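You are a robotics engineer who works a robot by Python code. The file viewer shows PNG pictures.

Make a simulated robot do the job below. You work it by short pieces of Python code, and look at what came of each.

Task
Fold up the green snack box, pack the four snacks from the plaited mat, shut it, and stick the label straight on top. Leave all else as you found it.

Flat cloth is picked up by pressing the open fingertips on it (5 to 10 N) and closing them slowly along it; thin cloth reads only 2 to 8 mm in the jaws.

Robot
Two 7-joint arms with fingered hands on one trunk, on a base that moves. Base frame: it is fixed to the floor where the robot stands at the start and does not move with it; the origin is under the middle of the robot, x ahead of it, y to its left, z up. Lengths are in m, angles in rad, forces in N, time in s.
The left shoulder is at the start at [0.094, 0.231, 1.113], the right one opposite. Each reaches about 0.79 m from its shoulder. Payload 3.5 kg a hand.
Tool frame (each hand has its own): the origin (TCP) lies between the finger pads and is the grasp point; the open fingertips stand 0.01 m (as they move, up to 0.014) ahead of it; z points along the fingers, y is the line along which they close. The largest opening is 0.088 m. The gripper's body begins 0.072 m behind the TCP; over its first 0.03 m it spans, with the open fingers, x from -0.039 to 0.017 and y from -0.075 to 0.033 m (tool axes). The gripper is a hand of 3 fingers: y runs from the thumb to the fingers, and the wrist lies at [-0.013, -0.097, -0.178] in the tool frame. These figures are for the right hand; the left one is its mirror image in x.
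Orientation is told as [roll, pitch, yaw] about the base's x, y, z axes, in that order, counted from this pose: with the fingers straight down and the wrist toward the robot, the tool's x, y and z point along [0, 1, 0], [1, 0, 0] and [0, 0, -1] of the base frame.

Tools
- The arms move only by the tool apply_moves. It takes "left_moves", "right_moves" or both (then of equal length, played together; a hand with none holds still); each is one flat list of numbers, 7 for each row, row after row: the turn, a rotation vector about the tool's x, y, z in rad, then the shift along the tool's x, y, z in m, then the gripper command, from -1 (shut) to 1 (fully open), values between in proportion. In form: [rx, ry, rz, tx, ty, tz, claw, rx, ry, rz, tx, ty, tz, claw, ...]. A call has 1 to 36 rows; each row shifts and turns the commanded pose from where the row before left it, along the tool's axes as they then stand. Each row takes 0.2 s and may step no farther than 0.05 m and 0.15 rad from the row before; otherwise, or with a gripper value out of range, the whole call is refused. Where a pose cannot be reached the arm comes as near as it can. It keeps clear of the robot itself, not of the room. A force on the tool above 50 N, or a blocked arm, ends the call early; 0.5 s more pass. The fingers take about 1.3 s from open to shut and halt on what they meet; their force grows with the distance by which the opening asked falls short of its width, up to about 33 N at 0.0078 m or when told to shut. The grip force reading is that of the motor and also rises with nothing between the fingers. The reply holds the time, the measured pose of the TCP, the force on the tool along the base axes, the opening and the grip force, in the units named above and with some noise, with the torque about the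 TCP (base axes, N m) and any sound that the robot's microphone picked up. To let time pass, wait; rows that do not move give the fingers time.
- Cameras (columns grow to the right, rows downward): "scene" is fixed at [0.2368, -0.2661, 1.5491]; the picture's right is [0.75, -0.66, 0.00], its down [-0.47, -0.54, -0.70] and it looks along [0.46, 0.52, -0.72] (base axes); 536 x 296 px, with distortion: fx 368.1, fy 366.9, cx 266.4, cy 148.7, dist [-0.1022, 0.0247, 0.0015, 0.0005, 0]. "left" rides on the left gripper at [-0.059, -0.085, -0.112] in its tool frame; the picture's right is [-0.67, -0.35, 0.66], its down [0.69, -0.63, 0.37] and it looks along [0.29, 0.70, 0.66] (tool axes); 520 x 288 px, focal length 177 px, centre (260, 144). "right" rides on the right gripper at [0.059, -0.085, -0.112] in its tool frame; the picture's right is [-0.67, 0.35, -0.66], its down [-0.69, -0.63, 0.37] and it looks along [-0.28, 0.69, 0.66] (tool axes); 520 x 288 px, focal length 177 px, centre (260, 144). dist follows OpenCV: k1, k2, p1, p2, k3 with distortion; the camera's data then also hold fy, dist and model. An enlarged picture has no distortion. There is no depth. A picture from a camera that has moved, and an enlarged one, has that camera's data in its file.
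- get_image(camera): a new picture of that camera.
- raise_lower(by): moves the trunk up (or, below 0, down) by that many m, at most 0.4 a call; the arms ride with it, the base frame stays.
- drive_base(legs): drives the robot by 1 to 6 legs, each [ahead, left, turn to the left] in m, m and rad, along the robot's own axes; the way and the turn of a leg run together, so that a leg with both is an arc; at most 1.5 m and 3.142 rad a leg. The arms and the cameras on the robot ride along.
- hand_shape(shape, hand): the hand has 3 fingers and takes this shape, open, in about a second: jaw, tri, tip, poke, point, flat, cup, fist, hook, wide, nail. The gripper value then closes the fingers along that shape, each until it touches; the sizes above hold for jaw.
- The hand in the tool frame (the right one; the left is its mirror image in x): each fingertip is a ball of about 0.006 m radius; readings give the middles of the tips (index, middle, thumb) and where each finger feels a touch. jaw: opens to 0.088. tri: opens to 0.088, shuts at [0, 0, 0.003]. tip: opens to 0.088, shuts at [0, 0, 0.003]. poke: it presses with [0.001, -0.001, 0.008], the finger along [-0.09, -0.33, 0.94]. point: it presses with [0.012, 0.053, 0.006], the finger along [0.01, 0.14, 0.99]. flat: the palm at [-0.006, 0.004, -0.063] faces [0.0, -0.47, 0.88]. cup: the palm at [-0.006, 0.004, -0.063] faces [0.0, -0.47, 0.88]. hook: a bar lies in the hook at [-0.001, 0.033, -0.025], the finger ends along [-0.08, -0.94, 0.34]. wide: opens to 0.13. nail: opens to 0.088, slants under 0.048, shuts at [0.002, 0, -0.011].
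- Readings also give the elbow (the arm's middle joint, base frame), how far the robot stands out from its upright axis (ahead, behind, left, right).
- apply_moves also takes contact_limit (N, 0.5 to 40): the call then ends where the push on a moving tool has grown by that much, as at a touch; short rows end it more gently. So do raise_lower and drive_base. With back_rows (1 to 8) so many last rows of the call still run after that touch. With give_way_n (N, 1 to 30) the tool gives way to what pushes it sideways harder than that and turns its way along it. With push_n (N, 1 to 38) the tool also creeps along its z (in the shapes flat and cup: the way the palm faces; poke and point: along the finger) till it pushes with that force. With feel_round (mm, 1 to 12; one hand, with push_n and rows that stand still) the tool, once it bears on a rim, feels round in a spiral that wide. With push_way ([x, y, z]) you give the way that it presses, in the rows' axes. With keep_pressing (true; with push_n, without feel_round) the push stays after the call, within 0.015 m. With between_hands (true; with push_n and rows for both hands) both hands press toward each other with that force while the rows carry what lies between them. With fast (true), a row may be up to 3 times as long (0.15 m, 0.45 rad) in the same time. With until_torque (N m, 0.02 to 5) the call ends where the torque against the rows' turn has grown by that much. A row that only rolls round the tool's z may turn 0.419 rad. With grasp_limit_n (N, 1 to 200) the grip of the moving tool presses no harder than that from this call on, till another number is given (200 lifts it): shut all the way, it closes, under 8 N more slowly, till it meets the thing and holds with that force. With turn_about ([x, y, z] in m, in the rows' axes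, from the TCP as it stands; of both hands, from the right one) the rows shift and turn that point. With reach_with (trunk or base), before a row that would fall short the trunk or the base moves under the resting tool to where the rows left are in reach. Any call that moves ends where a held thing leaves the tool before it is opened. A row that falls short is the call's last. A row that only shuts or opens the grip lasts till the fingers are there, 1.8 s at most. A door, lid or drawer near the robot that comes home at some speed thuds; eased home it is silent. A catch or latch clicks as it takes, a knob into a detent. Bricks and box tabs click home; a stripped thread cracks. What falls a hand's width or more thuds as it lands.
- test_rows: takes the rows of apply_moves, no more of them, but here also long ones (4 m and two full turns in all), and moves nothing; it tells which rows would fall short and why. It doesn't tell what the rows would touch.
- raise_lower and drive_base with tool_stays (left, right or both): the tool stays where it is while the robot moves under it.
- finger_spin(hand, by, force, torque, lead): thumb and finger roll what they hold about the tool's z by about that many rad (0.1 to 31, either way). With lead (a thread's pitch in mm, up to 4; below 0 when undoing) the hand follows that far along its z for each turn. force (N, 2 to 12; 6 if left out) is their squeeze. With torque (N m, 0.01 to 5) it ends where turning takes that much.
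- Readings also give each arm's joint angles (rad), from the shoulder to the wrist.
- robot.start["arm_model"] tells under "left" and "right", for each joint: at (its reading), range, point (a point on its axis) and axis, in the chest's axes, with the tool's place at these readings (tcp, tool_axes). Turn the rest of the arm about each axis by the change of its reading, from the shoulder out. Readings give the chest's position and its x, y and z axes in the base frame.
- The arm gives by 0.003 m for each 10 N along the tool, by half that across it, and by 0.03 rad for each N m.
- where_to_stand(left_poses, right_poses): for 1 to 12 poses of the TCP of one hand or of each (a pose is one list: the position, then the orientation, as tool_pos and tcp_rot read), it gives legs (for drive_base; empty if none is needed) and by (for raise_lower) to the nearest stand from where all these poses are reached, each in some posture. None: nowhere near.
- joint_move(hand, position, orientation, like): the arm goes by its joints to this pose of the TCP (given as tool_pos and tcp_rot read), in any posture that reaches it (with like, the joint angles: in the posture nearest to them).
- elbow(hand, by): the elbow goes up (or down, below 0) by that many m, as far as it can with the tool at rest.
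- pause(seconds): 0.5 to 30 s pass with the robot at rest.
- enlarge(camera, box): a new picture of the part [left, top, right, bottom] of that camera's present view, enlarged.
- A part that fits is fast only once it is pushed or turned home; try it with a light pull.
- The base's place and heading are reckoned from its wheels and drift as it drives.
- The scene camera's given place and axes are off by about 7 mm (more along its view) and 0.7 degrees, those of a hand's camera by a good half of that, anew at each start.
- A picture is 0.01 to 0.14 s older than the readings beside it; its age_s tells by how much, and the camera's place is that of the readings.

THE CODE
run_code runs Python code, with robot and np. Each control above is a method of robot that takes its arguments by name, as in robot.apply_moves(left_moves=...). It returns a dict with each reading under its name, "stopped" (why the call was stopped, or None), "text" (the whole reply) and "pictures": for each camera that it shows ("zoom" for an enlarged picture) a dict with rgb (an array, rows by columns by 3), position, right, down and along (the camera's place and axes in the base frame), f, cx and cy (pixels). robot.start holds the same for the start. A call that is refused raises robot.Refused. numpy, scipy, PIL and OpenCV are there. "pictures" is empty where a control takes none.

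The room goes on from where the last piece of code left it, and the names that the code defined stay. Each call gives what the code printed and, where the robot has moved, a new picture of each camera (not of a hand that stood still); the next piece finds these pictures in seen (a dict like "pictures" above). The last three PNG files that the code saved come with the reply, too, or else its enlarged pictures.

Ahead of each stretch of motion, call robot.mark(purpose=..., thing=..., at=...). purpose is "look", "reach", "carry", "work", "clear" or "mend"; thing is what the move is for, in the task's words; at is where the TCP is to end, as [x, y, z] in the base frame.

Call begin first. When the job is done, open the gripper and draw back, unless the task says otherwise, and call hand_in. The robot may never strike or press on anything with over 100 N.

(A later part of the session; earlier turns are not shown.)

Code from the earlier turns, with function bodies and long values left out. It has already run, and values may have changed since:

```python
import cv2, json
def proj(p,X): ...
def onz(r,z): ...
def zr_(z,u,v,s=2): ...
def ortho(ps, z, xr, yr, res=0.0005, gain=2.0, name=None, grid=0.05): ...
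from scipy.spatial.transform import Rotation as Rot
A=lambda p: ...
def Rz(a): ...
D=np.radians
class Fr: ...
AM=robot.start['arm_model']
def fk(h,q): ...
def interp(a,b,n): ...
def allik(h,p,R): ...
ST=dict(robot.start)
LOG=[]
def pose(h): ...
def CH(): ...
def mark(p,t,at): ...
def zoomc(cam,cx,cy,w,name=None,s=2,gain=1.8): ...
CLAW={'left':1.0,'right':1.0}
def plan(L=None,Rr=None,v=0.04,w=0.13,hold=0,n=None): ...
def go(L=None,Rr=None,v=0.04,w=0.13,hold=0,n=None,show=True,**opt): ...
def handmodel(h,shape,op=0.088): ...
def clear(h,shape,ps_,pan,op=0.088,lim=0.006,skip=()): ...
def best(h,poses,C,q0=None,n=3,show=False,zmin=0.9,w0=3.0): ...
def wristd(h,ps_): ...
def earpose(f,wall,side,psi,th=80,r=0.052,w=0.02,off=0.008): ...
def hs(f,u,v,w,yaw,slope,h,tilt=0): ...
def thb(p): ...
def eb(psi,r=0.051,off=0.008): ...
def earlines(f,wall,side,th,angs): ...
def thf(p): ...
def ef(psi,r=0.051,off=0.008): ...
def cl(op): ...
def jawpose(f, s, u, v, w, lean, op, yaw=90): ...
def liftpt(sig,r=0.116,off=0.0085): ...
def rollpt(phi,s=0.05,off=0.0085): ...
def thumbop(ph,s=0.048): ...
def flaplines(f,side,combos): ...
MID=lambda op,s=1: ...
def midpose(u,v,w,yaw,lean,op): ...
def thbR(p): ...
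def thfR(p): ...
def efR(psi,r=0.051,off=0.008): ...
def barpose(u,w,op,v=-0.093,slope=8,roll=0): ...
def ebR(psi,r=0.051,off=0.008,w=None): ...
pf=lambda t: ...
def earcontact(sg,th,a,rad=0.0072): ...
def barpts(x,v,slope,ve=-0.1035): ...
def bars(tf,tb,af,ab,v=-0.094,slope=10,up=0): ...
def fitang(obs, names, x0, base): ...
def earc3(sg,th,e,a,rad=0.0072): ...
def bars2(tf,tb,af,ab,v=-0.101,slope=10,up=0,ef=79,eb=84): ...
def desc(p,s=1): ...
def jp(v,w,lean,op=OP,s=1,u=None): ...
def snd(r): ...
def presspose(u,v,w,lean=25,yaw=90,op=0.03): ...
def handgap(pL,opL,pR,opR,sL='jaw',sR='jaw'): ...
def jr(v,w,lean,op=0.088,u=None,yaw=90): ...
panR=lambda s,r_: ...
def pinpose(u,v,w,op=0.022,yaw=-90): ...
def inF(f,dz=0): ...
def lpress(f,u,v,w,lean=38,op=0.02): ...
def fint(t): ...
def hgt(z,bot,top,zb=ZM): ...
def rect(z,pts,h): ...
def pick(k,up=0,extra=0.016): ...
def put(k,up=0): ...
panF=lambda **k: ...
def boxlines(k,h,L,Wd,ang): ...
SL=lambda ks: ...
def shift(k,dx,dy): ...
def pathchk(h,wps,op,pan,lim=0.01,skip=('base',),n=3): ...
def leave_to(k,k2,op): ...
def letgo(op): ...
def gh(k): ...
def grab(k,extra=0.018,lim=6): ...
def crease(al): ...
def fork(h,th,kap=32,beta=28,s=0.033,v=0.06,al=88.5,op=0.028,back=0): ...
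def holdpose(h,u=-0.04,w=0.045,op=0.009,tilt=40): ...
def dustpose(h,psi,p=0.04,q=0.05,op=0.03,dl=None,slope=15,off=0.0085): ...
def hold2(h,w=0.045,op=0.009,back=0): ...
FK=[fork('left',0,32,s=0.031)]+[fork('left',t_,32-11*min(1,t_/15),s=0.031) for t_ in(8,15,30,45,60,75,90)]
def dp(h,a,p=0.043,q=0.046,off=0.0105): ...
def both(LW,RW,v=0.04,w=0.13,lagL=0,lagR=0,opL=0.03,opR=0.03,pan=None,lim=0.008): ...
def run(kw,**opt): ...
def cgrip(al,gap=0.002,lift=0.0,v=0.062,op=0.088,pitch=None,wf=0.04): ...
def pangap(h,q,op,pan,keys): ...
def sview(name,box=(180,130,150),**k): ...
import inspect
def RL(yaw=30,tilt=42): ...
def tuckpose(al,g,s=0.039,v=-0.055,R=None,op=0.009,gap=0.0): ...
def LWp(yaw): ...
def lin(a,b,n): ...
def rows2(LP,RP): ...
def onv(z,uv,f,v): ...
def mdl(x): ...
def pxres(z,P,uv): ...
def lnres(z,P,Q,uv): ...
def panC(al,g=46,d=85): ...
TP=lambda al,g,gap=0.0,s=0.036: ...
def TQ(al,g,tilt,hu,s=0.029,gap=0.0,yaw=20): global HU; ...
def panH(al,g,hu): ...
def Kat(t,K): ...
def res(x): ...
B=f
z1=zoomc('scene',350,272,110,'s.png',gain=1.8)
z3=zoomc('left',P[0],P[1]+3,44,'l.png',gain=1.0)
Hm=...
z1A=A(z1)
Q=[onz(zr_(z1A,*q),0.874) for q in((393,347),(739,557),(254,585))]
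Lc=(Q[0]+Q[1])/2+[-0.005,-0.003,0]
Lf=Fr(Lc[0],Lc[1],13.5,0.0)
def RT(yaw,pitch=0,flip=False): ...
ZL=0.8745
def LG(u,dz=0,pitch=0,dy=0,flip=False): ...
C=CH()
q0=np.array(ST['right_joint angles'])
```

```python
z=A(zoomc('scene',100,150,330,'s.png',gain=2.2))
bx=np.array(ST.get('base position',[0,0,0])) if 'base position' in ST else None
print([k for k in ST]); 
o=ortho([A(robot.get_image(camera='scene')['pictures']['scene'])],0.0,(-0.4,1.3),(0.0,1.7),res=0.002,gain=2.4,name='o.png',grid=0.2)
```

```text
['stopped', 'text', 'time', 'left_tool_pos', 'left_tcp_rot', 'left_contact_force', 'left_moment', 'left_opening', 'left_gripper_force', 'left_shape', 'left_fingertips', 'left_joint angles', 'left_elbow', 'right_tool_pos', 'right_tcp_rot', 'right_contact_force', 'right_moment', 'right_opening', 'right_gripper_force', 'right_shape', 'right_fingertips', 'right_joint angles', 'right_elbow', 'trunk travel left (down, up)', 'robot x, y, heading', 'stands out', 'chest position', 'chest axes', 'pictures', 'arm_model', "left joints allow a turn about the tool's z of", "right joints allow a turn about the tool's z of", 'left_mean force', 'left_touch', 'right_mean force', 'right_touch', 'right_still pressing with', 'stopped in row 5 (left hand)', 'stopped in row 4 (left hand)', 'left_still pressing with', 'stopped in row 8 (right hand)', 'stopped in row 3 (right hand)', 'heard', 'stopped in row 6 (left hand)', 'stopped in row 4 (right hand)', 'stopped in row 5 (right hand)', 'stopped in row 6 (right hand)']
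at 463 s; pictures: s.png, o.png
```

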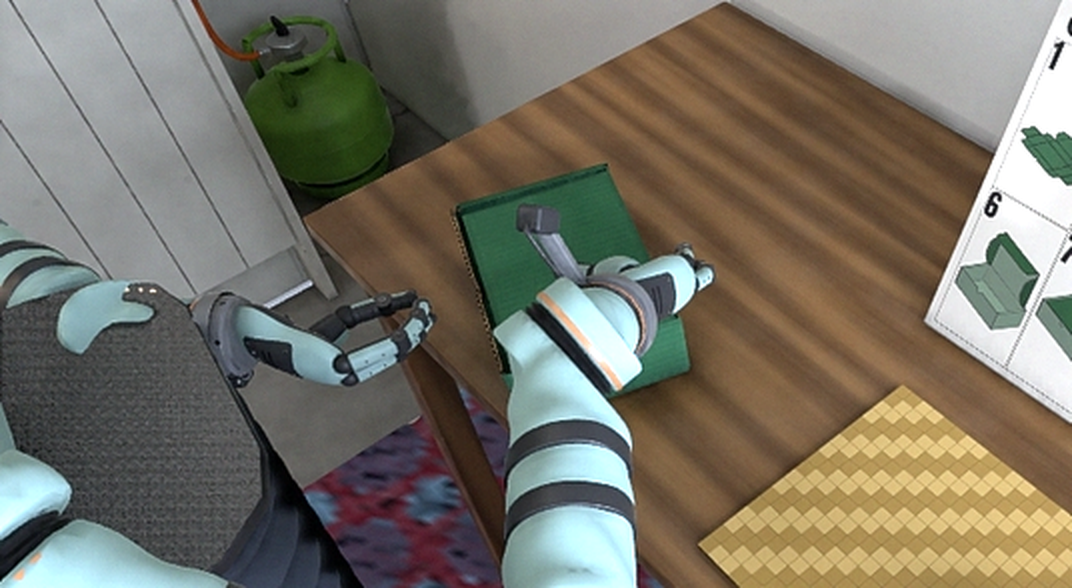

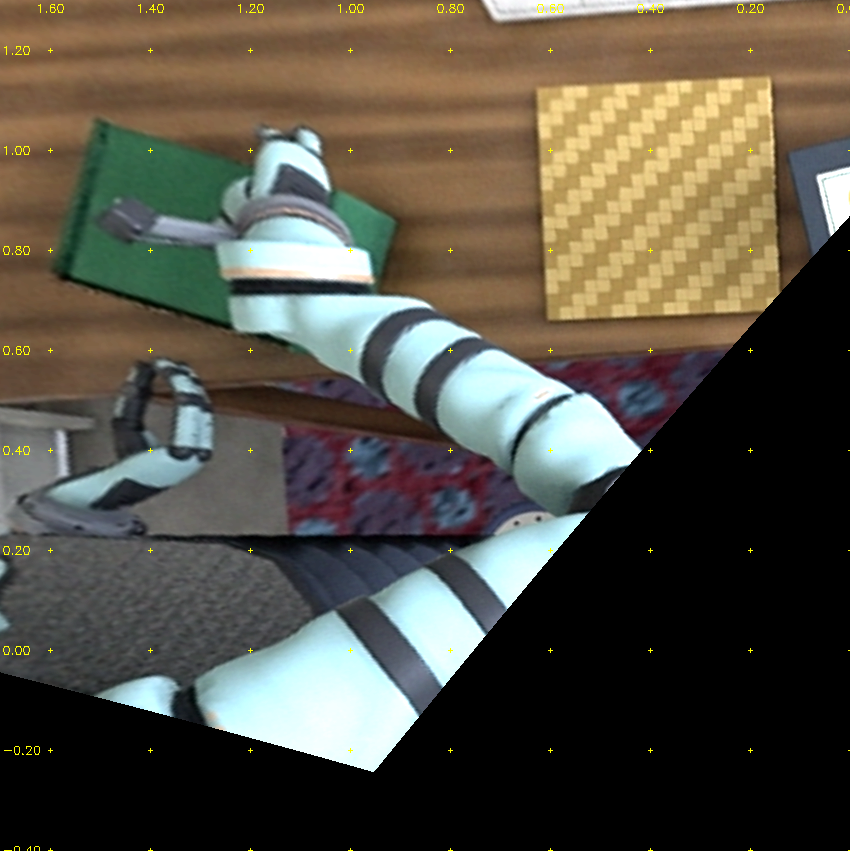

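```python
bp=np.array(ST['robot x, y, heading']); print(bp)
def rel(ps_,b1,b0=None):
    # pose which, with the base where it is now, is the same relative pose as ps_ with the base at b1
    b0=bp if b0 is None else b0
    Rr_=Rz(b0[2]-b1[2]); return (np.r_[b0[:2],0]+Rr_@(ps_[0]-np.r_[b1[:2],0]),Rr_@ps_[1])
def pathR(dy,b1):
    pre=LG(-0.17,0.01,dy=dy); mid=(np.array([0.45,0.08,0.96]),interp(pose('right'),pre,2)[0][1])
    pl_=rel((B.p(-0.05,-0.02,0.085),RT(B.yaw+dy,10)),b1); out=LG(-0.15,0.04,dy=dy)
    m=interp(out,pl_,2)[0]; m=(m[0]+[0.03,0,0.03],m[1])
    return [mid,pre,LG(-0.105,dy=dy),out,m,pl_]
for dy in (0,15):
  for b1 in ((0.03,0.62,D(-3)),(0.03,0.70,D(-15)),(0.06,0.72,D(-30))):
    ps=pathR(dy,np.array(b1)); print('---',dy,np.round(b1,2),np.round(ps[-1][0],3))
    tot,path=best('right',[pose('right')]+ps,C,q0=q0)
    if path: print(round(tot,1),np.round(path[-1][0],2),min(p[2] for p in path).round(2))
    r=robot.test_rows(**plan(None,ps,0.06,0.2)); print(r['text'][:330].split('\nright fingertips')[0])
```

```text
[ 0.0596  0.409  -0.047 ]
--- 0 [ 0.03  0.62 -0.05] [0.479 0.213 0.888]
9.7 [ 0.83  0.8  -1.35  2.17  2.61  2.02  1.11] 0.02
every row is in reach
--- 0 [ 0.03  0.7  -0.26] [0.528 0.226 0.888]
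14.3 [ 0.4   0.55 -0.75  2.05  2.62  1.72  0.48] 0.0
right hand would fall short: row 19, 20 (row 19: joint 3, 5 at its end (1 is at the shoulder); short by 0.014 m and 0.017 rad; another posture of the arm reaches the last pose; with reach_with the robot looks for a place from which the rows are in reach)
--- 0 [ 0.06  0.72 -0.52] [0.542 0.322 0.888]
16.5 [ 0.35  0.24 -0.65  1.93  2.62  1.6   0.12] 0.01
right hand would fall short: row 21, 22 (row 21: joint 3, 5 at its end (1 is at the shoulder); short by 0.028 m and 0.017 rad; another posture of the arm reaches the last pose; with reach_with the robot looks for a place from which the rows are in reach)
--- 15 [ 0.03  0.62 -0.05] [0.479 0.213 0.888]
10.5 [ 1.06  0.96 -1.65  2.24  2.8   1.62  1.36] 0.04
every row is in reach
--- 15 [ 0.03  0.7  -0.26] [0.528 0.226 0.888]
18.6 [ 0.19  0.41 -0.45  2.07  2.83  1.51 -0.01] 0.03
every row is in reach
--- 15 [ 0.06  0.72 -0.52] [0.542 0.322 0.888]
22.4 [ 0.19  0.03 -0.35  1.94  2.81  1.53 -0.5 ] 0.04
every row is in reach
at 463 s; pictures: scene
```

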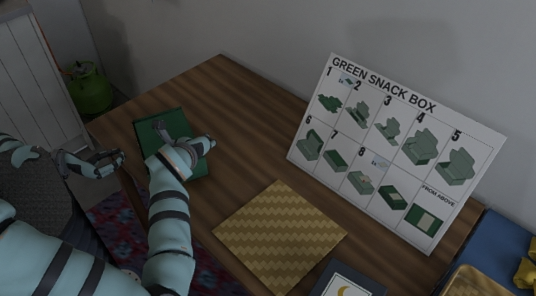

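```python
Lw=[(B.p(-0.09,0.03,0.15),RL(10,55)),(B.p(0.03,0.05,0.14),RL(0,15))]
for dy in (0,12,22):
  for pit in (10,25):
    pre=LG(-0.17,0.01,dy=dy); mid=(np.array([0.45,0.08,0.96]),interp(pose('right'),pre,2)[0][1])
    pl_=(B.p(-0.05,-0.02,0.085),RT(B.yaw+dy,pit)); out=LG(-0.15,0.04,dy=dy)
    ps=[mid,pre,LG(-0.105,dy=dy),out,(np.array([0.50,0.02,0.93]),RT(dy+10,5)),(np.array([0.50,0.25,0.92]),RT(dy,8)),pl_]
    kw=plan(None,ps,0.065,0.2); N=len(kw['right_moves'])//7
    kl=plan(Lw,None,0.05,0.2)['left_moves']; kl+=[0,0,0,0,0,0,CLAW['left']]*(N-len(kl)//7)
    r=robot.test_rows(left_moves=kl,**kw); print(dy,pit,N,r['text'][:330].split('\nleft fingertips')[0])
```

```text
0 10 22 every row is in reach
0 25 22 every row is in reach
12 10 22 right hand would fall short: row 20, 21, 22 (row 20: joint 5 at its end (1 is at the shoulder); short by 0.058 m and 0.087 rad; another posture of the arm reaches the last pose; with reach_with the robot looks for a place from which the rows are in reach)
12 25 22 right hand would fall short: row 20, 21, 22 (row 20: joint 5 at its end (1 is at the shoulder); short by 0.059 m and 0.122 rad; another posture of the arm reaches the last pose; with reach_with the robot looks for a place from which the rows are in reach)
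22 10 21 right hand would fall short: row 17, 18, 19, 20, 21 (row 17: the arm would meet the robot's body; short by 0.014 m and 0.017 rad; another posture of the arm reaches the last pose; with reach_with the robot looks for a place from which the rows are in reach)
22 25 21 right hand would fall short: row 17, 18, 19, 20, 21 (row 17: the arm would meet the robot's body; short by 0.014 m and 0.017 rad; another posture of the arm reaches the last pose; with reach_with the robot looks for a place from which the rows are in reach)
at 463 s; pictures: scene
```

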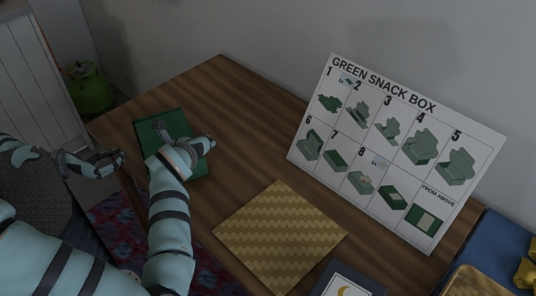

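```python
pre=LG(-0.160,0.004)+(cl(0.036),); pr=pose('right')
m1=(np.array([0.485,0.20,0.95]),interp(pr,pre[:2],4)[0][1],1.0)
m2=(np.array([0.43,0.04,0.95]),interp(pr,pre[:2],5)[2][1],cl(0.07))
m3=(np.array([0.395,-0.12,0.91]),interp(pr,pre[:2],10)[8][1],cl(0.045))
wps=[m1,m2,m3,pre]
pathchk('right',wps,0.088,panH(0,88,0.068),lim=0.02,n=4)
r=robot.test_rows(**plan(None,wps,0.045,0.13)); print(r['text'])
if r['text'].startswith('every'):
    mark('reach','label',pre[0])
    r=go(None,wps,v=0.045,w=0.13,hold=1)
    zr=zoomc('right',260,170,330,'r.png',gain=1.3)
    pic=robot.get_image(camera='left')['pictures']['left']
    P=proj(pic,np.array([0.43,-0.19,0.877]))[0]
    z3=zoomc('left',P[0],P[1],80,'l.png',gain=1.0)
```

```text
right hand would fall short: row 15, 16 (row 15: joint 3, 7 at its end (1 is at the shoulder); short by 0.009 m and 0.017 rad; another posture of the arm reaches the last pose; with reach_with the robot looks for a place from which the rows are in reach)
right fingertips at the last pose, as now bent (base frame): [[0.401, -0.206, 0.827], [0.398, -0.192, 0.826], [0.398, -0.201, 0.926]]
at 463 s; pictures: scene
```

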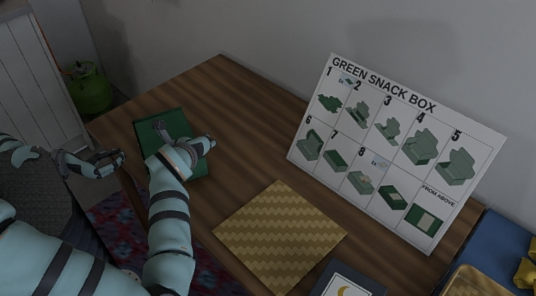

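```python
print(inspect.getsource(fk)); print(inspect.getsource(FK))
C=CH(); q0=np.array(ST['right_joint angles'])
Q,E=allik('right',C[1].T@(pre[0]-C[0]),C[1].T@pre[1])
rg=np.array(AM['right']['range'])
for q,e in zip(Q,E):
    if abs(q[2]*10%2)<1.2: print(np.round(q,2),np.round(C[0]+C[1]@e,2),np.minimum(q-rg[:,0],rg[:,1]-q).min().round(2),np.linalg.norm(q-q0).round(2))
```

```text
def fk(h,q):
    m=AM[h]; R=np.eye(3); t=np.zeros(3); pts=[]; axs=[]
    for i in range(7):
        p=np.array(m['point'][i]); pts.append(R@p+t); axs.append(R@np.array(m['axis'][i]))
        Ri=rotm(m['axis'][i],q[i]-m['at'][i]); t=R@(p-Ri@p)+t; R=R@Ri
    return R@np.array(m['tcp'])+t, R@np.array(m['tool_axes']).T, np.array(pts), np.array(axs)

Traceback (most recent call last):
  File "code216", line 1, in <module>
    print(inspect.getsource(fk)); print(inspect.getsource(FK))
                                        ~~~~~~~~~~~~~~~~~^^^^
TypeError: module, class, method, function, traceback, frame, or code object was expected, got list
at 463 s; pictures: none, as the robot has not moved
```

```python
C=CH(); q0=np.array(ST['right_joint angles'])
Q,E=allik('right',C[1].T@(pre[0]-C[0]),C[1].T@pre[1])
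rg=np.array(AM['right']['range'])
for q,e in zip(Q,E):
    print(np.round(q,2),np.round(C[0]+C[1]@e,2),np.minimum(q-rg[:,0],rg[:,1]-q).min().round(2),np.linalg.norm(q-q0).round(2))
def jpath(h,q1,n=12):
    C=CH(); qa=np.array(ST[h+'_joint angles']); out=[]
    for t in np.linspace(0,1,n+1):
        p,R,_,_=fk(h,qa+(q1-qa)*t); out.append((C[0]+C[1]@p,C[1]@R))
    return out
i=np.argmin(np.abs(Q[:,2]-0.15)+10*(Q[:,5]>0)); q1=Q[i]; print(q1)
for ps_ in jpath('right',q1):
    P,r_,nm=handmodel('right','jaw',0.088); Pw=ps_[0]+P@ps_[1].T; Ll=Lf.inv(Pw)
    dd=np.stack([np.maximum(0,np.maximum(Ll[:,0]-0.03,-0.117-Ll[:,0])),np.maximum(0,np.abs(Ll[:,1])-0.062),np.maximum(0,Ll[:,2]-0.876)],1)
    print(np.round(ps_[0],3),'low %.3f'%(Pw[:,2]-r_).min(),'disp %.3f'%(np.linalg.norm(dd,axis=1)-r_).min(),clear('right','jaw',ps_,panH(0,88,0.068),0.088,lim=0.03))
```

```text
[-0.37  0.93  0.35  1.42  2.14 -0.92  2.21] [-0.01 -0.08  1.05] 0.73 2.27
[-0.37  0.93  0.35  1.42 -1.49  0.92 -1.42] [-0.01 -0.08  1.05] 0.78 4.84
[-0.4   1.03  0.25  1.42  2.27 -0.8   2.11] [-0.01 -0.09  1.07] 0.6 2.33
[-0.4   1.03  0.25  1.42 -1.29  0.8  -1.45] [-0.01 -0.09  1.07] 0.75 4.72
[-0.43  1.12  0.15  1.41  2.42 -0.7   1.99] [-0.01 -0.1   1.09] 0.44 2.43
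[-0.43  1.12  0.15  1.41 -1.08  0.7  -1.51] [-0.01 -0.1   1.09] 0.73 4.65
[-0.44  1.21  0.05  1.41  2.61 -0.62  1.85] [ 0.   -0.11  1.12] 0.25 2.57
[-0.44  1.21  0.05  1.41 -0.85  0.62 -1.61] [ 0.   -0.11  1.12] 0.71 4.61
[-0.44  1.29 -0.05  1.41  2.82 -0.57  1.69] [ 0.01 -0.12  1.13] 0.04 2.74
[-0.44  1.29 -0.05  1.41 -0.61  0.57 -1.74] [ 0.01 -0.12  1.13] 0.71 4.63
[-0.4   1.43 -0.25  1.42 -0.17  0.53 -2.04] [ 0.03 -0.13  1.16] 0.75 4.76
[-0.43  1.37 -0.15  1.41 -0.38  0.54 -1.89] [ 0.02 -0.13  1.15] 0.73 4.68
[-0.37  1.48 -0.35  1.42 -2.86 -0.53  1.24] [ 0.04 -0.13  1.17] 0.01 3.88
[-0.37  1.48 -0.35  1.42  0.02  0.53 -2.17] [ 0.04 -0.13  1.17] 0.79 4.84
[-0.27  0.75  0.55  1.42  1.94 -1.17  2.34] [ 0.   -0.05  1.01] 0.67 2.26
[-0.27  0.75  0.55  1.42 -1.84  1.17 -1.45] [ 0.   -0.05  1.01] 0.88 5.14
[-0.32  0.84  0.45  1.42  2.03 -1.04  2.28] [-0.01 -0.06  1.03] 0.72 2.25
[-0.32  0.84  0.45  1.42 -1.67  1.04 -1.42] [-0.01 -0.06  1.03] 0.83 4.98
[-0.32  1.53 -0.45  1.42 -2.7  -0.54  1.13] [ 0.05 -0.14  1.18] 0.17 3.75
[-0.32  1.53 -0.45  1.42  0.17  0.54 -2.29] [ 0.05 -0.14  1.18] 0.71 4.92
[-0.27  1.56 -0.55  1.42 -2.57 -0.56  1.05] [ 0.06 -0.14  1.19] 0.3 3.64
[-0.27  1.56 -0.55  1.42  0.29  0.56 -2.38] [ 0.06 -0.14  1.19] 0.62 4.99
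[-0.21  0.66  0.65  1.43  1.87 -1.3   2.38] [ 0.02 -0.03  0.99] 0.62 2.3
[-0.21  0.66  0.65  1.43 -2.    1.3  -1.49] [ 0.02 -0.03  0.99] 0.86 5.33
[-0.21  1.6  -0.65  1.43 -2.46 -0.58  0.98] [ 0.06 -0.14  1.2 ] 0.41 3.56
[-0.21  1.6  -0.65  1.43  0.39  0.58 -2.46] [ 0.06 -0.14  1.2 ] 0.54 5.05
[-0.08  0.52  0.85  1.44  1.75 -1.56  2.44] [ 0.05 -0.    0.96] 0.56 2.43
[-0.08  0.52  0.85  1.44 -2.31  1.56 -1.62] [ 0.05 -0.    0.96] 0.55 5.72
[-0.15  0.59  0.75  1.43  1.81 -1.43  2.41] [ 0.03 -0.02  0.97] 0.59 2.36
[-0.15  0.59  0.75  1.43 -2.16  1.43 -1.55] [ 0.03 -0.02  0.97] 0.71 5.52
[-0.08  1.64 -0.85  1.44 -2.29 -0.63  0.89] [ 0.08 -0.14  1.21] 0.57 3.42
[-0.08  1.64 -0.85  1.44  0.53  0.63 -2.58] [ 0.08 -0.14  1.21] 0.43 5.15
[-0.01  0.46  0.95  1.44  1.71 -1.69  2.46] [0.07 0.01 0.95] 0.55 2.51
[-0.01  0.46  0.95  1.44 -2.46  1.69 -1.71] [0.07 0.01 0.95] 0.4 5.93
[-0.01  1.66 -0.95  1.44 -2.22 -0.65  0.85] [ 0.08 -0.14  1.21] 0.64 3.36
[-0.01  1.66 -0.95  1.44  0.59  0.65 -2.62] [ 0.08 -0.14  1.21] 0.38 5.19
[ 0.07  0.41  1.05  1.44  1.66 -1.8   2.47] [0.09 0.02 0.94] 0.53 2.61
[ 0.07  0.41  1.05  1.44 -2.61  1.8  -1.8 ] [0.09 0.02 0.94] 0.25 6.15
[ 0.14  0.37  1.15  1.44  1.62 -1.92  2.48] [0.11 0.03 0.94] 0.52 2.71
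[ 0.14  0.37  1.15  1.44 -2.76  1.92 -1.9 ] [0.11 0.03 0.94] 0.1 6.37
[ 0.14  1.68 -1.15  1.44 -2.12 -0.69  0.8 ] [ 0.09 -0.14  1.22] 0.75 3.29
[ 0.14  1.68 -1.15  1.44  0.67  0.69 -2.69] [ 0.09 -0.14  1.22] 0.31 5.26
[ 0.07  1.67 -1.05  1.44 -2.17 -0.67  0.82] [ 0.09 -0.14  1.21] 0.7 3.32
[ 0.07  1.67 -1.05  1.44  0.63  0.67 -2.66] [ 0.09 -0.14  1.21] 0.34 5.22
[ 0.22  0.33  1.25  1.45  1.58 -2.03  2.48] [0.13 0.04 0.94] 0.52 2.81
[ 0.22  1.69 -1.25  1.45 -2.07 -0.71  0.78] [ 0.1  -0.14  1.22] 0.79 3.26
[ 0.22  1.69 -1.25  1.45  0.71  0.71 -2.72] [ 0.1  -0.14  1.22] 0.28 5.29
[ 0.3   0.31  1.35  1.45  1.53 -2.13  2.48] [0.16 0.05 0.94] 0.52 2.92
[ 0.3   1.69 -1.35  1.45 -2.03 -0.72  0.76] [ 0.1  -0.14  1.22] 0.83 3.24
[ 0.3   1.69 -1.35  1.45  0.74  0.72 -2.75] [ 0.1  -0.14  1.22] 0.25 5.33
[ 0.38  0.3   1.45  1.45  1.49 -2.23  2.47] [0.18 0.05 0.94] 0.53 3.02
[ 0.38  1.7  -1.45  1.45 -1.99 -0.74  0.75] [ 0.11 -0.14  1.22] 0.87 3.22
[ 0.38  1.7  -1.45  1.45  0.77  0.74 -2.78] [ 0.11 -0.14  1.22] 0.22 5.36
[ 0.46  0.29  1.55  1.45  1.44 -2.32  2.46] [0.2  0.05 0.95] 0.54 3.13
[ 0.54  0.29  1.65  1.45  1.38 -2.4   2.43] [0.22 0.06 0.96] 0.46 3.23
[ 0.54  0.29  1.65  1.45  2.7   2.4  -2.53] [0.22 0.06 0.96] 0.16 6.64
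[ 0.54  1.7  -1.65  1.45 -1.92 -0.78  0.73] [ 0.12 -0.14  1.23] 0.87 3.21
[ 0.54  1.7  -1.65  1.45  0.82  0.78 -2.82] [ 0.12 -0.14  1.23] 0.18 5.44
[ 0.46  1.7  -1.55  1.45 -1.95 -0.76  0.74] [ 0.11 -0.14  1.22] 0.87 3.21
[ 0.46  1.7  -1.55  1.45  0.79  0.76 -2.8 ] [ 0.11 -0.14  1.22] 0.2 5.4
[ 0.62  0.3   1.75  1.45  1.32 -2.47  2.4 ] [0.24 0.06 0.97] 0.39 3.33
[ 0.62  0.3   1.75  1.45  2.53  2.47 -2.67] [0.24 0.06 0.97] 0.33 6.76
[ 0.62  1.69 -1.75  1.45 -1.88 -0.8   0.71] [ 0.12 -0.14  1.23] 0.82 3.21
[ 0.62  1.69 -1.75  1.45  0.84  0.8  -2.84] [ 0.12 -0.14  1.23] 0.16 5.48
[ 0.69  0.32  1.85  1.45  1.23 -2.52  2.35] [0.26 0.05 0.98] 0.34 3.41
[ 0.69  0.32  1.85  1.45  2.37  2.52 -2.8 ] [0.26 0.05 0.98] 0.2 6.88
[ 0.69  1.69 -1.85  1.45 -1.85 -0.82  0.71] [ 0.13 -0.14  1.23] 0.72 3.22
[ 0.69  1.69 -1.85  1.45  0.86  0.82 -2.87] [ 0.13 -0.14  1.23] 0.14 5.52
[ 0.77  0.35  1.95  1.45  1.12 -2.56  2.28] [0.28 0.05 1.  ] 0.31 3.49
[ 0.77  0.35  1.95  1.45  2.21  2.56 -2.92] [0.28 0.05 1.  ] 0.08 6.99
[ 0.85  1.67 -2.05  1.44 -1.78 -0.87  0.69] [ 0.14 -0.13  1.23] 0.52 3.24
[ 0.85  1.67 -2.05  1.44  0.91  0.87 -2.91] [ 0.14 -0.13  1.23] 0.09 5.62
[ 0.77  1.68 -1.95  1.45 -1.81 -0.85  0.7 ] [ 0.13 -0.13  1.23] 0.62 3.23
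[ 0.77  1.68 -1.95  1.45  0.89  0.85 -2.89] [ 0.13 -0.13  1.23] 0.11 5.57
[ 0.92  0.44  2.15  1.44  0.84 -2.54  2.06] [0.3  0.04 1.04] 0.32 3.63
[ 0.92  1.66 -2.15  1.44 -1.74 -0.9   0.68] [ 0.14 -0.13  1.23] 0.42 3.26
[ 0.92  1.66 -2.15  1.44  0.93  0.9  -2.93] [ 0.14 -0.13  1.23] 0.07 5.67
[ 1.    0.49  2.25  1.44  0.65 -2.49  1.91] [0.32 0.03 1.06] 0.32 3.69
[ 1.    1.65 -2.25  1.44 -1.69 -0.92  0.68] [ 0.15 -0.13  1.24] 0.32 3.28
[ 1.    1.65 -2.25  1.44  0.96  0.92 -2.95] [ 0.15 -0.13  1.24] 0.05 5.73
[ 1.07  0.56  2.35  1.43  0.46 -2.41  1.76] [0.32 0.02 1.08] 0.22 3.77
[ 1.13  0.63  2.45  1.43  0.25 -2.31  1.6 ] [0.33 0.01 1.1 ] 0.12 3.86
[ 1.13  1.61 -2.45  1.43 -1.59 -0.99  0.67] [ 0.17 -0.13  1.24] 0.12 3.31
[ 1.13  1.61 -2.45  1.43  1.02  0.99 -3.  ] [ 0.17 -0.13  1.24] 0.0 5.85
[ 1.07  1.63 -2.35  1.43 -1.65 -0.96  0.68] [ 0.16 -0.13  1.24] 0.22 3.3
[ 1.07  1.63 -2.35  1.43  0.99  0.96 -2.97] [ 0.16 -0.13  1.24] 0.03 5.79
[ 1.19  0.71  2.55  1.43  0.04 -2.2   1.44] [ 0.33 -0.01  1.12] 0.02 3.96
[ 1.19  1.58 -2.55  1.43 -1.54 -1.04  0.67] [ 0.17 -0.13  1.24] 0.02 3.33
[-0.4264  1.123   0.15    1.4139  2.4238 -0.7036  1.992 ]
[0.513 0.342 0.916] low 0.888 disp 0.313 midtip-back:23 midtip-lid:23 midtip-dustR:30
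[0.518 0.303 0.894] low 0.859 disp 0.277 midtip-outerR:15 midtip-back:21 midtip-earBR:21 idxtip-outerR:21 midtip-innerR:22 midtip-lid:25 idxtip-back:26 idxtip-innerR:26 idxtip-earBR:26 midtip-dustR:27 mid-outerR:27 idxtip-lid:28
[0.52  0.263 0.875] low 0.833 disp 0.240 
[0.518 0.221 0.858] low 0.811 disp 0.203 midtip-table:12 mid-table:14 idxtip-table:21 idx-table:23
[0.513 0.179 0.844] low 0.793 disp 0.166 midtip-table:-6 mid-table:-5 idxtip-table:2 idx-table:3
[0.506 0.135 0.833] low 0.780 disp 0.129 mid-table:-8 idx-table:-7 midtip-table:-7 idxtip-table:-7 palm-table:21
[0.496 0.089 0.827] low 0.771 disp 0.098 mid-table:-8 idx-table:-8 midtip-table:-7 idxtip-table:-7 palm-table:11
[0.484 0.043 0.824] low 0.766 disp 0.070 mid-table:-9 idx-table:-8 midtip-table:-7 idxtip-table:-7 palm-table:6
[ 0.47  -0.005  0.825] low 0.766 disp 0.044 mid-table:-8 idx-table:-8 midtip-table:-7 idxtip-table:-7 palm-table:11
[ 0.455 -0.053  0.831] low 0.771 disp 0.022 idx-table:-8 mid-table:-7 midtip-table:-7 idxtip-table:-7
[ 0.437 -0.103  0.842] low 0.782 disp 0.000 idxtip-table:-7 midtip-table:-6 idx-table:-5 mid-table:1
[ 0.418 -0.152  0.858] low 0.797 disp 0.003 idxtip-table:8 midtip-table:11 idx-table:20 mid-table:24
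[ 0.398 -0.201  0.879] low 0.818 disp 0.033
at 463 s; pictures: none, as the robot has not moved
```

```python
pr=pose('right'); Lw=[(B.p(-0.09,0.03,0.15),RL(10,55)),(B.p(0.03,0.05,0.14),RL(0,15))]
JP=jpath('right',np.array([-0.37,0.93,0.35,1.42,2.14,-0.92,2.21]),4)
cands={}
cands['a']=[(np.array([0.45,0.08,0.96]),interp(pr,pre[:2],2)[0][1],cl(0.07)),pre]
cands['b']=[(np.array([0.49,0.21,0.945]),JP[1][1],1.0),(np.array([0.45,0.07,0.945]),JP[2][1],cl(0.07)),(np.array([0.41,-0.08,0.915]),JP[3][1],cl(0.05)),pre]
cands['c']=[(np.array([0.50,0.21,0.945]),interp(pr,pre[:2],5)[0][1],1.0),(np.array([0.455,0.05,0.945]),interp(pr,pre[:2],2)[0][1],cl(0.07)),pre]
tail=[LG(-0.105),LG(-0.15,0.04),(np.array([0.50,0.02,0.93]),RT(10,5)),(np.array([0.50,0.25,0.92]),RT(0,8)),(B.p(-0.05,-0.02,0.085),RT(B.yaw,10))]
for k,wps in cands.items():
    r=robot.test_rows(**plan(None,wps,0.045,0.13)); print(k,r['text'].split('\n')[0][:200])
    kw=plan(None,wps+tail,0.045,0.13); N=len(kw['right_moves'])//7
    if N>36: kw=plan(None,wps+tail,0.045,0.13,n=36); N=36
    kl=plan(Lw,None,0.05,0.2)['left_moves']; kl+=[0,0,0,0,0,0,CLAW['left']]*(N-len(kl)//7)
    r=robot.test_rows(left_moves=kl,**kw); print('  all',N,r['text'].split('\n')[0][:200])
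```

```text
a right hand would fall short: row 15, 16 (row 15: joint 3, 7 at its end (1 is at the shoulder); short by 0.007 m and 0.017 rad; another posture of the arm reaches the last pose; with reach_with the rob
  all 33 right hand would fall short: row 15, 16, 17, 18, 19, 20 (row 15: joint 3, 7 at its end (1 is at the shoulder); short by 0.023 m and 0.07 rad; another posture of the arm reaches the last pose; with rea
b every row is in reach
  all 33 every row is in reach
c right hand would fall short: row 15, 16 (row 15: joint 3, 7 at its end (1 is at the shoulder); short by 0.008 m and 0.035 rad; another posture of the arm reaches the last pose; with reach_with the rob
  all 33 right hand would fall short: row 15, 16, 17, 18, 19, 20 (row 15: joint 3, 7 at its end (1 is at the shoulder); short by 0.022 m and 0.087 rad; another posture of the arm reaches the last pose; with re
at 463 s; pictures: scene
```

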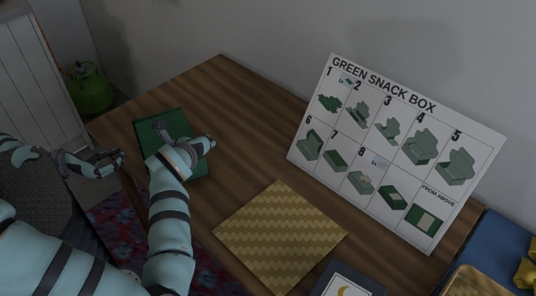

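```python
wps=cands['b']
def dispgap(ps_,op):
    P,r_,nm=handmodel('right','jaw',op); Pw=ps_[0]+P@ps_[1].T; Ll=Lf.inv(Pw)
    dd=np.stack([np.maximum(0,np.maximum(Ll[:,0]-0.03,-0.117-Ll[:,0])),np.maximum(0,np.abs(Ll[:,1])-0.062),np.maximum(0,Ll[:,2]-0.876)],1)
    return (np.linalg.norm(dd,axis=1)-r_).min(),(Pw[:,2]-r_).min()
sq=[pose('right')+(1.0,)]+wps; g=[dispgap(q,0.088) for a,b in zip(sq,sq[1:]) for q in interp(a[:2],b[:2],5)]
print(np.round(np.array(g).min(0),3)); pathchk('right',wps,0.088,panH(0,88,0.068),lim=0.02,n=4)
if np.array(g)[:,0].min()>0.015 and np.array(g)[:,1].min()>0.812:
    mark('reach','label',pre[0])
    r=go(None,wps,v=0.045,w=0.13,hold=1)
    zr=zoomc('right',260,170,330,'r.png',gain=1.3)
    pic=robot.get_image(camera='left')['pictures']['left']
    P=proj(pic,np.array([0.43,-0.19,0.877]))[0]
    z3=zoomc('left',P[0],P[1],80,'l.png',gain=1.0)
```

```text
[0.01  0.818]
at 463 s; pictures: none, as the robot has not moved
```

```python
wps=[cands['b'][0],cands['b'][1],(np.array([0.393,-0.08,0.92]),JP[3][1],cl(0.05)),pre]
sq=[pose('right')+(1.0,)]+wps; g=np.array([dispgap(q,0.075) for a,b in zip(sq,sq[1:]) for q in interp(a[:2],b[:2],5)])
print(np.round(g.min(0),3)); t_=robot.test_rows(**plan(None,wps,0.045,0.13,hold=1))['text']; print(t_.split('\n')[0])
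if g[:,0].min()>0.015 and g[:,1].min()>0.812 and t_.startswith('every'):
    mark('reach','label',pre[0])
    r=go(None,wps,v=0.045,w=0.13,hold=1)
    zr=zoomc('right',260,170,330,'r.png',gain=1.3)
    pic=robot.get_image(camera='left')['pictures']['left']
    P=proj(pic,np.array([0.43,-0.19,0.877]))[0]
    z3=zoomc('left',P[0],P[1],80,'l.png',gain=1.0)
```

```text
[0.019 0.822]
every row is in reach
t=466.3 stopped=None
 left p=[0.369  0.4181 0.9037] rpy=[ 87.8   0.  -88.1] F=[0.0, -0.3, -0.5] M=[0.0, 0.0, -0.03] op=0.0088 g=0.1 q=[-0.02  0.55 -1.15  2.17 -1.13 -0.76  0.09]
 right p=[ 0.3951 -0.0808  0.9104] rpy=[ 64.1  76.8 -80.6] F=[-0.7, 0.3, -0.4] M=[0.0, 0.02, 0.02] op=0.0536 g=0.1 q=[ 1.51  1.82 -2.58  1.85  0.88  0.58  3.02]
  right hand out of reach, approached as far as the arm can: row 13 (row 13: joint 3, 7 at its end (1 is at the shoulder); short by 0.02 m and 0.07 rad)
  right joints allow a turn about the tool's z of: [0.0, 0.0]
at 466 s; pictures: scene, right, r.png, l.png
```

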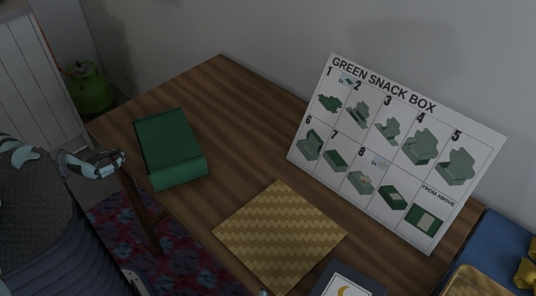

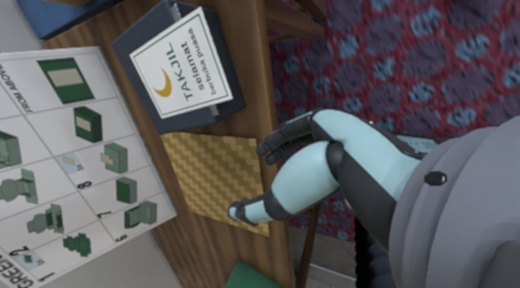

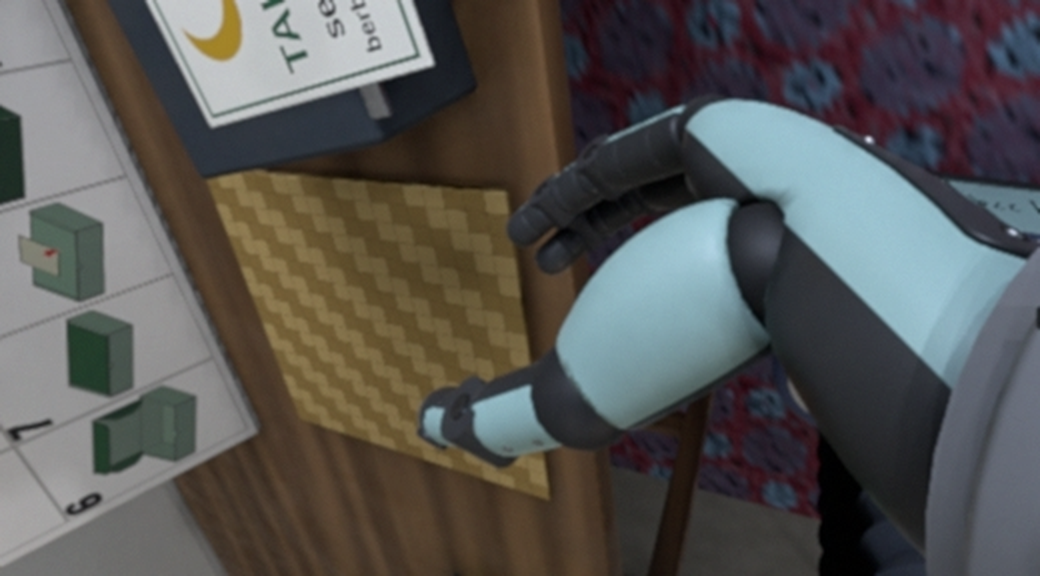

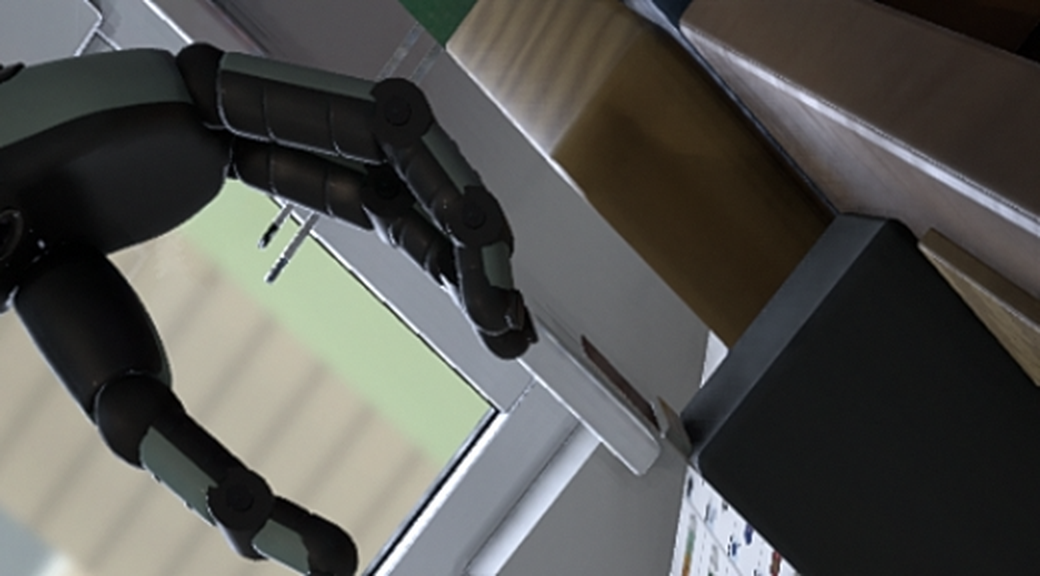

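```python
zr=zoomc('right',180,70,200,'r.png',gain=1.2)
C=CH(); q0=np.array(ST['right_joint angles']); pr=pose('right'); print(ST['right_elbow'])
Q,E=allik('right',C[1].T@(pr[0]-C[0]),C[1].T@pr[1])
o=np.argsort(Q[:,2])
for q,e in zip(Q[o],E[o]):
    if q[4]+q[6]>2 and q[2]<1.0: print(np.round(q,2),np.round(C[0]+C[1]@e,2),np.minimum(q-rg[:,0],rg[:,1]-q).min().round(2))
for q1 in ([-0.32,0.84,0.45,1.42,2.03,-1.04,2.28],[-0.43,1.12,0.15,1.41,2.42,-0.7,1.99]):
    for ps_ in jpath('right',np.array(q1),8): print(np.round(ps_[0],3),np.round(dispgap(ps_,0.054),3))
```

```text
[0.1239, -0.1236, 1.2847]
[-0.64  1.45  0.05  1.82  2.53 -0.4   1.64] [ 0.01 -0.13  1.19] 0.34
[-0.61  1.3   0.15  1.83  2.21 -0.54  1.94] [-0.02 -0.12  1.15] 0.54
[-0.56  1.13  0.25  1.83  2.03 -0.73  2.12] [-0.03 -0.1   1.11] 0.59
[-0.5   0.97  0.35  1.83  1.92 -0.95  2.23] [-0.04 -0.08  1.07] 0.66
[-0.42  0.81  0.45  1.84  1.85 -1.17  2.3 ] [-0.03 -0.05  1.03] 0.67
[-0.34  0.66  0.55  1.84  1.81 -1.38  2.36] [-0.02 -0.03  0.99] 0.64
[-0.25  0.53  0.65  1.85  1.79 -1.58  2.4 ] [0.   0.   0.96] 0.6
[-0.17  0.42  0.75  1.85  1.77 -1.77  2.44] [0.02 0.03 0.94] 0.56
[-0.08  0.33  0.85  1.86  1.77 -1.95  2.47] [0.05 0.05 0.93] 0.53
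[ 0.01  0.25  0.95  1.86  1.77 -2.12  2.5 ] [0.08 0.07 0.92] 0.5
[ 0.393 -0.081  0.911] [0.04  0.862]
[ 0.458 -0.059  0.901] [0.011 0.855]
[ 0.511 -0.022  0.889] [0.025 0.844]
[0.549 0.014 0.88 ] [0.05  0.834]
[0.571 0.032 0.876] [0.064 0.829]
[0.575 0.019 0.876] [0.057 0.826]
[ 0.555 -0.03   0.874] [0.023 0.824]
[ 0.5   -0.109  0.872] [-0.011  0.821]
[ 0.4   -0.202  0.877] [0.031 0.825]
[ 0.393 -0.081  0.911] [0.04  0.862]
[ 0.44  -0.081  0.898] [0.003 0.851]
[ 0.477 -0.07   0.88 ] [-0.006  0.835]
[ 0.502 -0.055  0.861] [0.004 0.816]
[ 0.514 -0.047  0.844] [0.012 0.799]
[ 0.511 -0.054  0.834] [0.011 0.788]
[ 0.494 -0.082  0.833] [-0.005  0.786]
[ 0.457 -0.133  0.844] [-0.008  0.795]
[ 0.396 -0.203  0.873] [0.035 0.822]
at 466 s; pictures: r.png
```

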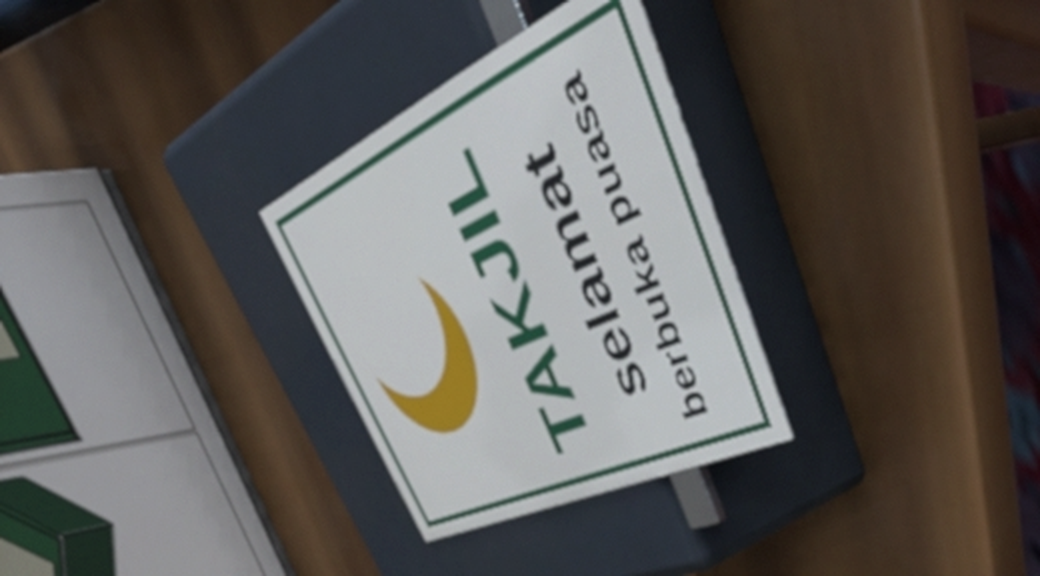

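```python
Ql=np.array([onz(zr_(zr,*q),ZL) for q in((424,542),(259,211),(793,436))]); print(np.round(Lf.inv(Ql),4),np.linalg.norm(Ql[0]-Ql[1]),np.linalg.norm(Ql[0]-Ql[2]),np.degrees(np.arctan2(*(Ql[0]-Ql[2])[1::-1])))
print('plate',np.round(Lf.inv(onz(zr_(zr,720,523),ZL)),4))
def sols(h,ps_,b1=None):
    q_=rel(ps_,np.array(b1)) if b1 is not None else ps_
    Q,E=allik(h,C[1].T@(q_[0]-C[0]),C[1].T@q_[1]); rg=np.array(AM[h]['range'])
    if not len(Q): return Q,E,np.zeros(0)
    mg=np.minimum(Q-rg[:,0],rg[:,1]-Q).min(1); ok=~((np.abs(E[:,1])<0.19)&(E[:,0]<0.25))
    return Q[ok],E[ok],mg[ok]
plc=(B.p(-0.05,-0.02,0.085),RT(B.yaw,15)); lp=(B.p(0.04,-0.02,0.075),RL(0,0))
for b1 in [(0.06,0.41,-3),(0.03,0.62,-3),(0.0,0.75,-3),(0.06,0.85,-10),(0.04,0.75,-20),(0.06,0.85,-30),(0.06,0.8,-45)]:
    b=(b1[0],b1[1],D(b1[2])); Q,E,mg=sols('right',plc,b); s_='%s wdL %.2f wdR %.2f'%(b1,wristd('left',rel(lp,np.array(b))),wristd('right',rel(plc,np.array(b))))
    for nm,k in (('A',(Q[:,5]<0)&(Q[:,4]>0)&(Q[:,6]>0)),('B',(Q[:,5]>0)&(Q[:,4]<0)&(Q[:,6]<0)),('C',(Q[:,5]>0)&(Q[:,4]>0)&(Q[:,6]>-0.5)),('D',(Q[:,5]<0)&(Q[:,4]<0.3))):
        if k.any():
            i=np.argmax(np.where(k,mg,-9)); s_+='\n   %s %s %.2f'%(nm,np.round(Q[i],2),mg[i])
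    print(s_)
```

```text
[[ 0.0023  0.0526  0.8745]
 [ 0.0012 -0.0234  0.8745]
 [-0.1132  0.0523  0.8745]] 0.07608459109551265 0.11555600930312022 13.648841932994639
plate [-0.0892  0.0647  0.8745]
(0.06, 0.41, -3) wdL 0.51 wdR 0.42
   C [ 0.94  0.1  -1.35  1.75  2.38  2.47  0.86] 0.39
(0.03, 0.62, -3) wdL 0.63 wdR 0.33
   A [ 1.9   0.43 -2.45  2.16  0.94 -1.29  0.06] 0.12
   C [ 0.08  0.09 -0.45  2.15  2.16  1.94  0.  ] 0.37
   D [ 0.08  0.09 -0.45  2.15  0.28 -1.94 -1.88] 0.37
(0.0, 0.75, -3) wdL 0.73 wdR 0.34
   C [ 0.08  0.04  0.05  2.1   2.49  1.76 -0.34] 0.37
(0.06, 0.85, -10) wdL 0.74 wdR 0.34
   A [ 1.67 -0.38  2.45  2.12  0.07 -1.41  1.77] 0.02
   C [ 0.03  0.23  0.15  2.11  2.82  1.7  -0.42] 0.04
   D [ 1.67 -0.38  2.45  2.12  0.07 -1.41  1.77] 0.02
(0.04, 0.75, -20) wdL 0.64 wdR 0.37
   C [ 0.2   0.07 -0.25  1.99  2.53  1.74 -0.28] 0.33
(0.06, 0.85, -30) wdL 0.67 wdR 0.41
   C [ 0.34  0.14 -0.15  1.81  2.8   1.64 -0.43] 0.06
(0.06, 0.8, -45) wdL 0.57 wdR 0.45
   C [ 0.51 -0.01 -0.45  1.61  2.78  1.56 -0.31] 0.08
at 466 s; pictures: none, as the robot has not moved
```

```python
Lf=Fr(*Lf.p(0.0018,0.0146,0)[:2],13.65,0.0)
cs=np.array(robot.start['chest position']); As=np.array(robot.start['chest axes']).T; print(cs,np.round(As,3),ST['trunk travel left (down, up)'])
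seenC=sorted({(round(r['chest position'][2],2),round(r['chest axes'][0][2],2)) for r in LOG if 'chest position' in r}); print(seenC)
def Cat(b,low):
    t=low/0.13; Rb=Rz(b[2]); Rn=Rz(-bp[2])@C[1]; pn=Rz(-bp[2])@(C[0]-np.r_[bp[:2],0])
    Rm=Rn@Rot.from_rotvec(Rot.from_matrix(Rn.T@As).as_rotvec()*t).as_matrix()
    return np.r_[b[:2],0]+Rb@(pn+(cs-pn)*t),Rb@Rm
def wd(h,ps_,Cc):
    sg=1 if h=='left' else -1
    return round(float(np.linalg.norm(ps_[0]+ps_[1]@[0.013*sg,-0.097,-0.178]-Cc[0]-Cc[1]@[0.0527,0.231*sg,0.03])),3)
for low,b in ((0,bp),(0.13,bp),(0.13,np.array([0.03,0.35,0.0])),(0.2,np.array([0.0,0.35,0.0]))):
  for dy,pit in ((0,0),(-10,10)):
    Cc=Cat(b,low)
    ps=[LG(-0.16,0,pit,dy,True),LG(-0.104,0,pit,dy,True),LG(-0.13,0.04,pit,dy,True),(np.array([0.47,0.1,0.93]),RT(dy+5,15,True)),(B.p(-0.05,-0.02,0.085),RT(B.yaw+dy,pit+12,True))]
    print('--',low,b,dy,pit,[wd('right',p,Cc) for p in ps]); best('right',ps,Cc,show=True)
```

```text
[0.0359 0.0008 1.0958] [[ 0.978  0.     0.208]
 [-0.     1.     0.001]
 [-0.208 -0.001  0.978]] [-0.286, 0.169]
[(1.21, -0.08), (1.21, -0.07)]
-- 0 [ 0.0596  0.409  -0.047 ] 0 0 [0.63, 0.634, 0.603, 0.406, 0.523]
unreachable 0.0
-- 0 [ 0.0596  0.409  -0.047 ] -10 10 [0.583, 0.586, 0.556, 0.398, 0.52]
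cost 2.0
right [ 0.49  1.14 -1.95  0.85  0.93  2.47 -0.61] [ 0.16 -0.09  1.07] 0.39
right [ 0.58  1.08 -1.95  0.79  1.08  2.28 -0.49] [ 0.19 -0.08  1.06] 0.58
right [ 0.61  1.28 -1.95  1.08  0.95  2.35 -0.62] [ 0.17 -0.11  1.12] 0.51
right [ 0.72  1.12 -1.75  1.95  1.07  2.19 -1.62] [ 0.22 -0.08  1.09] 0.56
right [ 0.47 -0.11 -1.35  1.24  0.79  2.39 -2.4 ] [0.2  0.23 0.93] 0.3
-- 0.13 [ 0.0596  0.409  -0.047 ] 0 0 [0.542, 0.543, 0.518, 0.287, 0.423]
cost 3.7
right [ 0.11  1.44 -1.05  1.17  0.47  2.39 -0.51] [ 0.13 -0.13  1.02] 0.47
right [ 0.24  1.4  -1.05  1.15  0.59  2.18 -0.39] [ 0.15 -0.13  1.01] 0.69
right [ 0.16  1.57 -1.05  1.31  0.6   2.27 -0.46] [ 0.14 -0.14  1.06] 0.59
right [ 0.32  1.52 -1.05  2.38  1.22  1.64 -1.35] [ 0.16 -0.13  1.05] 0.13
right [ 0.28 -0.02 -1.15  1.76  0.7   1.67 -2.26] [0.15 0.2  0.79] 0.38
-- 0.13 [ 0.0596  0.409  -0.047 ] -10 10 [0.496, 0.496, 0.471, 0.275, 0.428]
cost 4.0
right [ 0.39  1.64 -1.55  1.47  0.75  2.35 -0.69] [ 0.15 -0.14  1.08] 0.51
right [ 0.52  1.61 -1.55  1.46  0.9   2.13 -0.59] [ 0.17 -0.13  1.07] 0.73
right [ 0.48  1.75 -1.55  1.59  0.87  2.19 -0.61] [ 0.15 -0.14  1.12] 0.67
right [ 0.59  1.45 -1.35  2.43  1.18  1.97 -1.71] [ 0.2  -0.13  1.04] 0.08
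right [ 0.5  -0.08 -1.25  1.73  0.67  2.23 -2.75] [0.21 0.22 0.8 ] 0.25
-- 0.13 [0.03 0.35 0.  ] 0 0 [0.504, 0.509, 0.48, 0.281, 0.467]
cost 3.5
right [ 0.22  1.52 -1.25  1.42  0.49  2.46 -0.79] [ 0.13 -0.19  1.04] 0.4
right [ 0.42  1.48 -1.35  1.38  0.65  2.29 -0.68] [ 0.16 -0.18  1.04] 0.57
right [ 0.37  1.64 -1.35  1.54  0.62  2.37 -0.74] [ 0.15 -0.19  1.08] 0.5
right [ 0.65  1.39 -1.35  2.4   1.25  1.8  -1.62] [ 0.21 -0.17  1.02] 0.11
right [ 0.61 -0.09 -1.25  1.53  0.75  2.06 -2.48] [0.22 0.18 0.82] 0.31
-- 0.13 [0.03 0.35 0.  ] -10 10 [0.457, 0.461, 0.433, 0.276, 0.476]
cost 4.2
right [ 0.4   1.67 -1.55  1.68  0.76  2.33 -0.88] [ 0.15 -0.19  1.09] 0.53
right [ 0.54  1.63 -1.55  1.65  0.93  2.12 -0.77] [ 0.16 -0.19  1.08] 0.74
right [ 0.51  1.78 -1.55  1.78  0.89  2.17 -0.79] [ 0.15 -0.19  1.12] 0.69
right [ 0.67  1.27 -1.35  2.42  1.2   2.04 -1.94] [ 0.22 -0.16  0.99] 0.09
right [ 0.73 -0.19 -1.25  1.47  0.66  2.49 -2.86] [0.24 0.22 0.84] 0.14
-- 0.2 [0.   0.35 0.  ] 0 0 [0.467, 0.473, 0.447, 0.237, 0.432]
cost 6.5
right [-0.18  0.59  0.65  1.59 -0.33  1.17  0.71] [-0.   -0.07  0.8 ] 0.82
right [-0.    0.55  0.65  1.55 -0.48  1.09  0.8 ] [ 0.05 -0.06  0.78] 0.76
right [-0.15  0.65  0.65  1.67 -0.25  0.99  0.78] [ 0.01 -0.09  0.81] 0.69
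right [-0.04  0.57 -0.05  2.51 -0.76 -0.48  1.41] [ 0.04 -0.05  0.78] 0.0
right [ 0.71 -0.1  -1.15  1.69 -1.06 -1.93  1.8 ] [0.22 0.19 0.76] 0.3
-- 0.2 [0.   0.35 0.  ] -10 10 [0.42, 0.425, 0.4, 0.23, 0.447]
unreachable 3.0
at 466 s; pictures: none, as the robot has not moved
```

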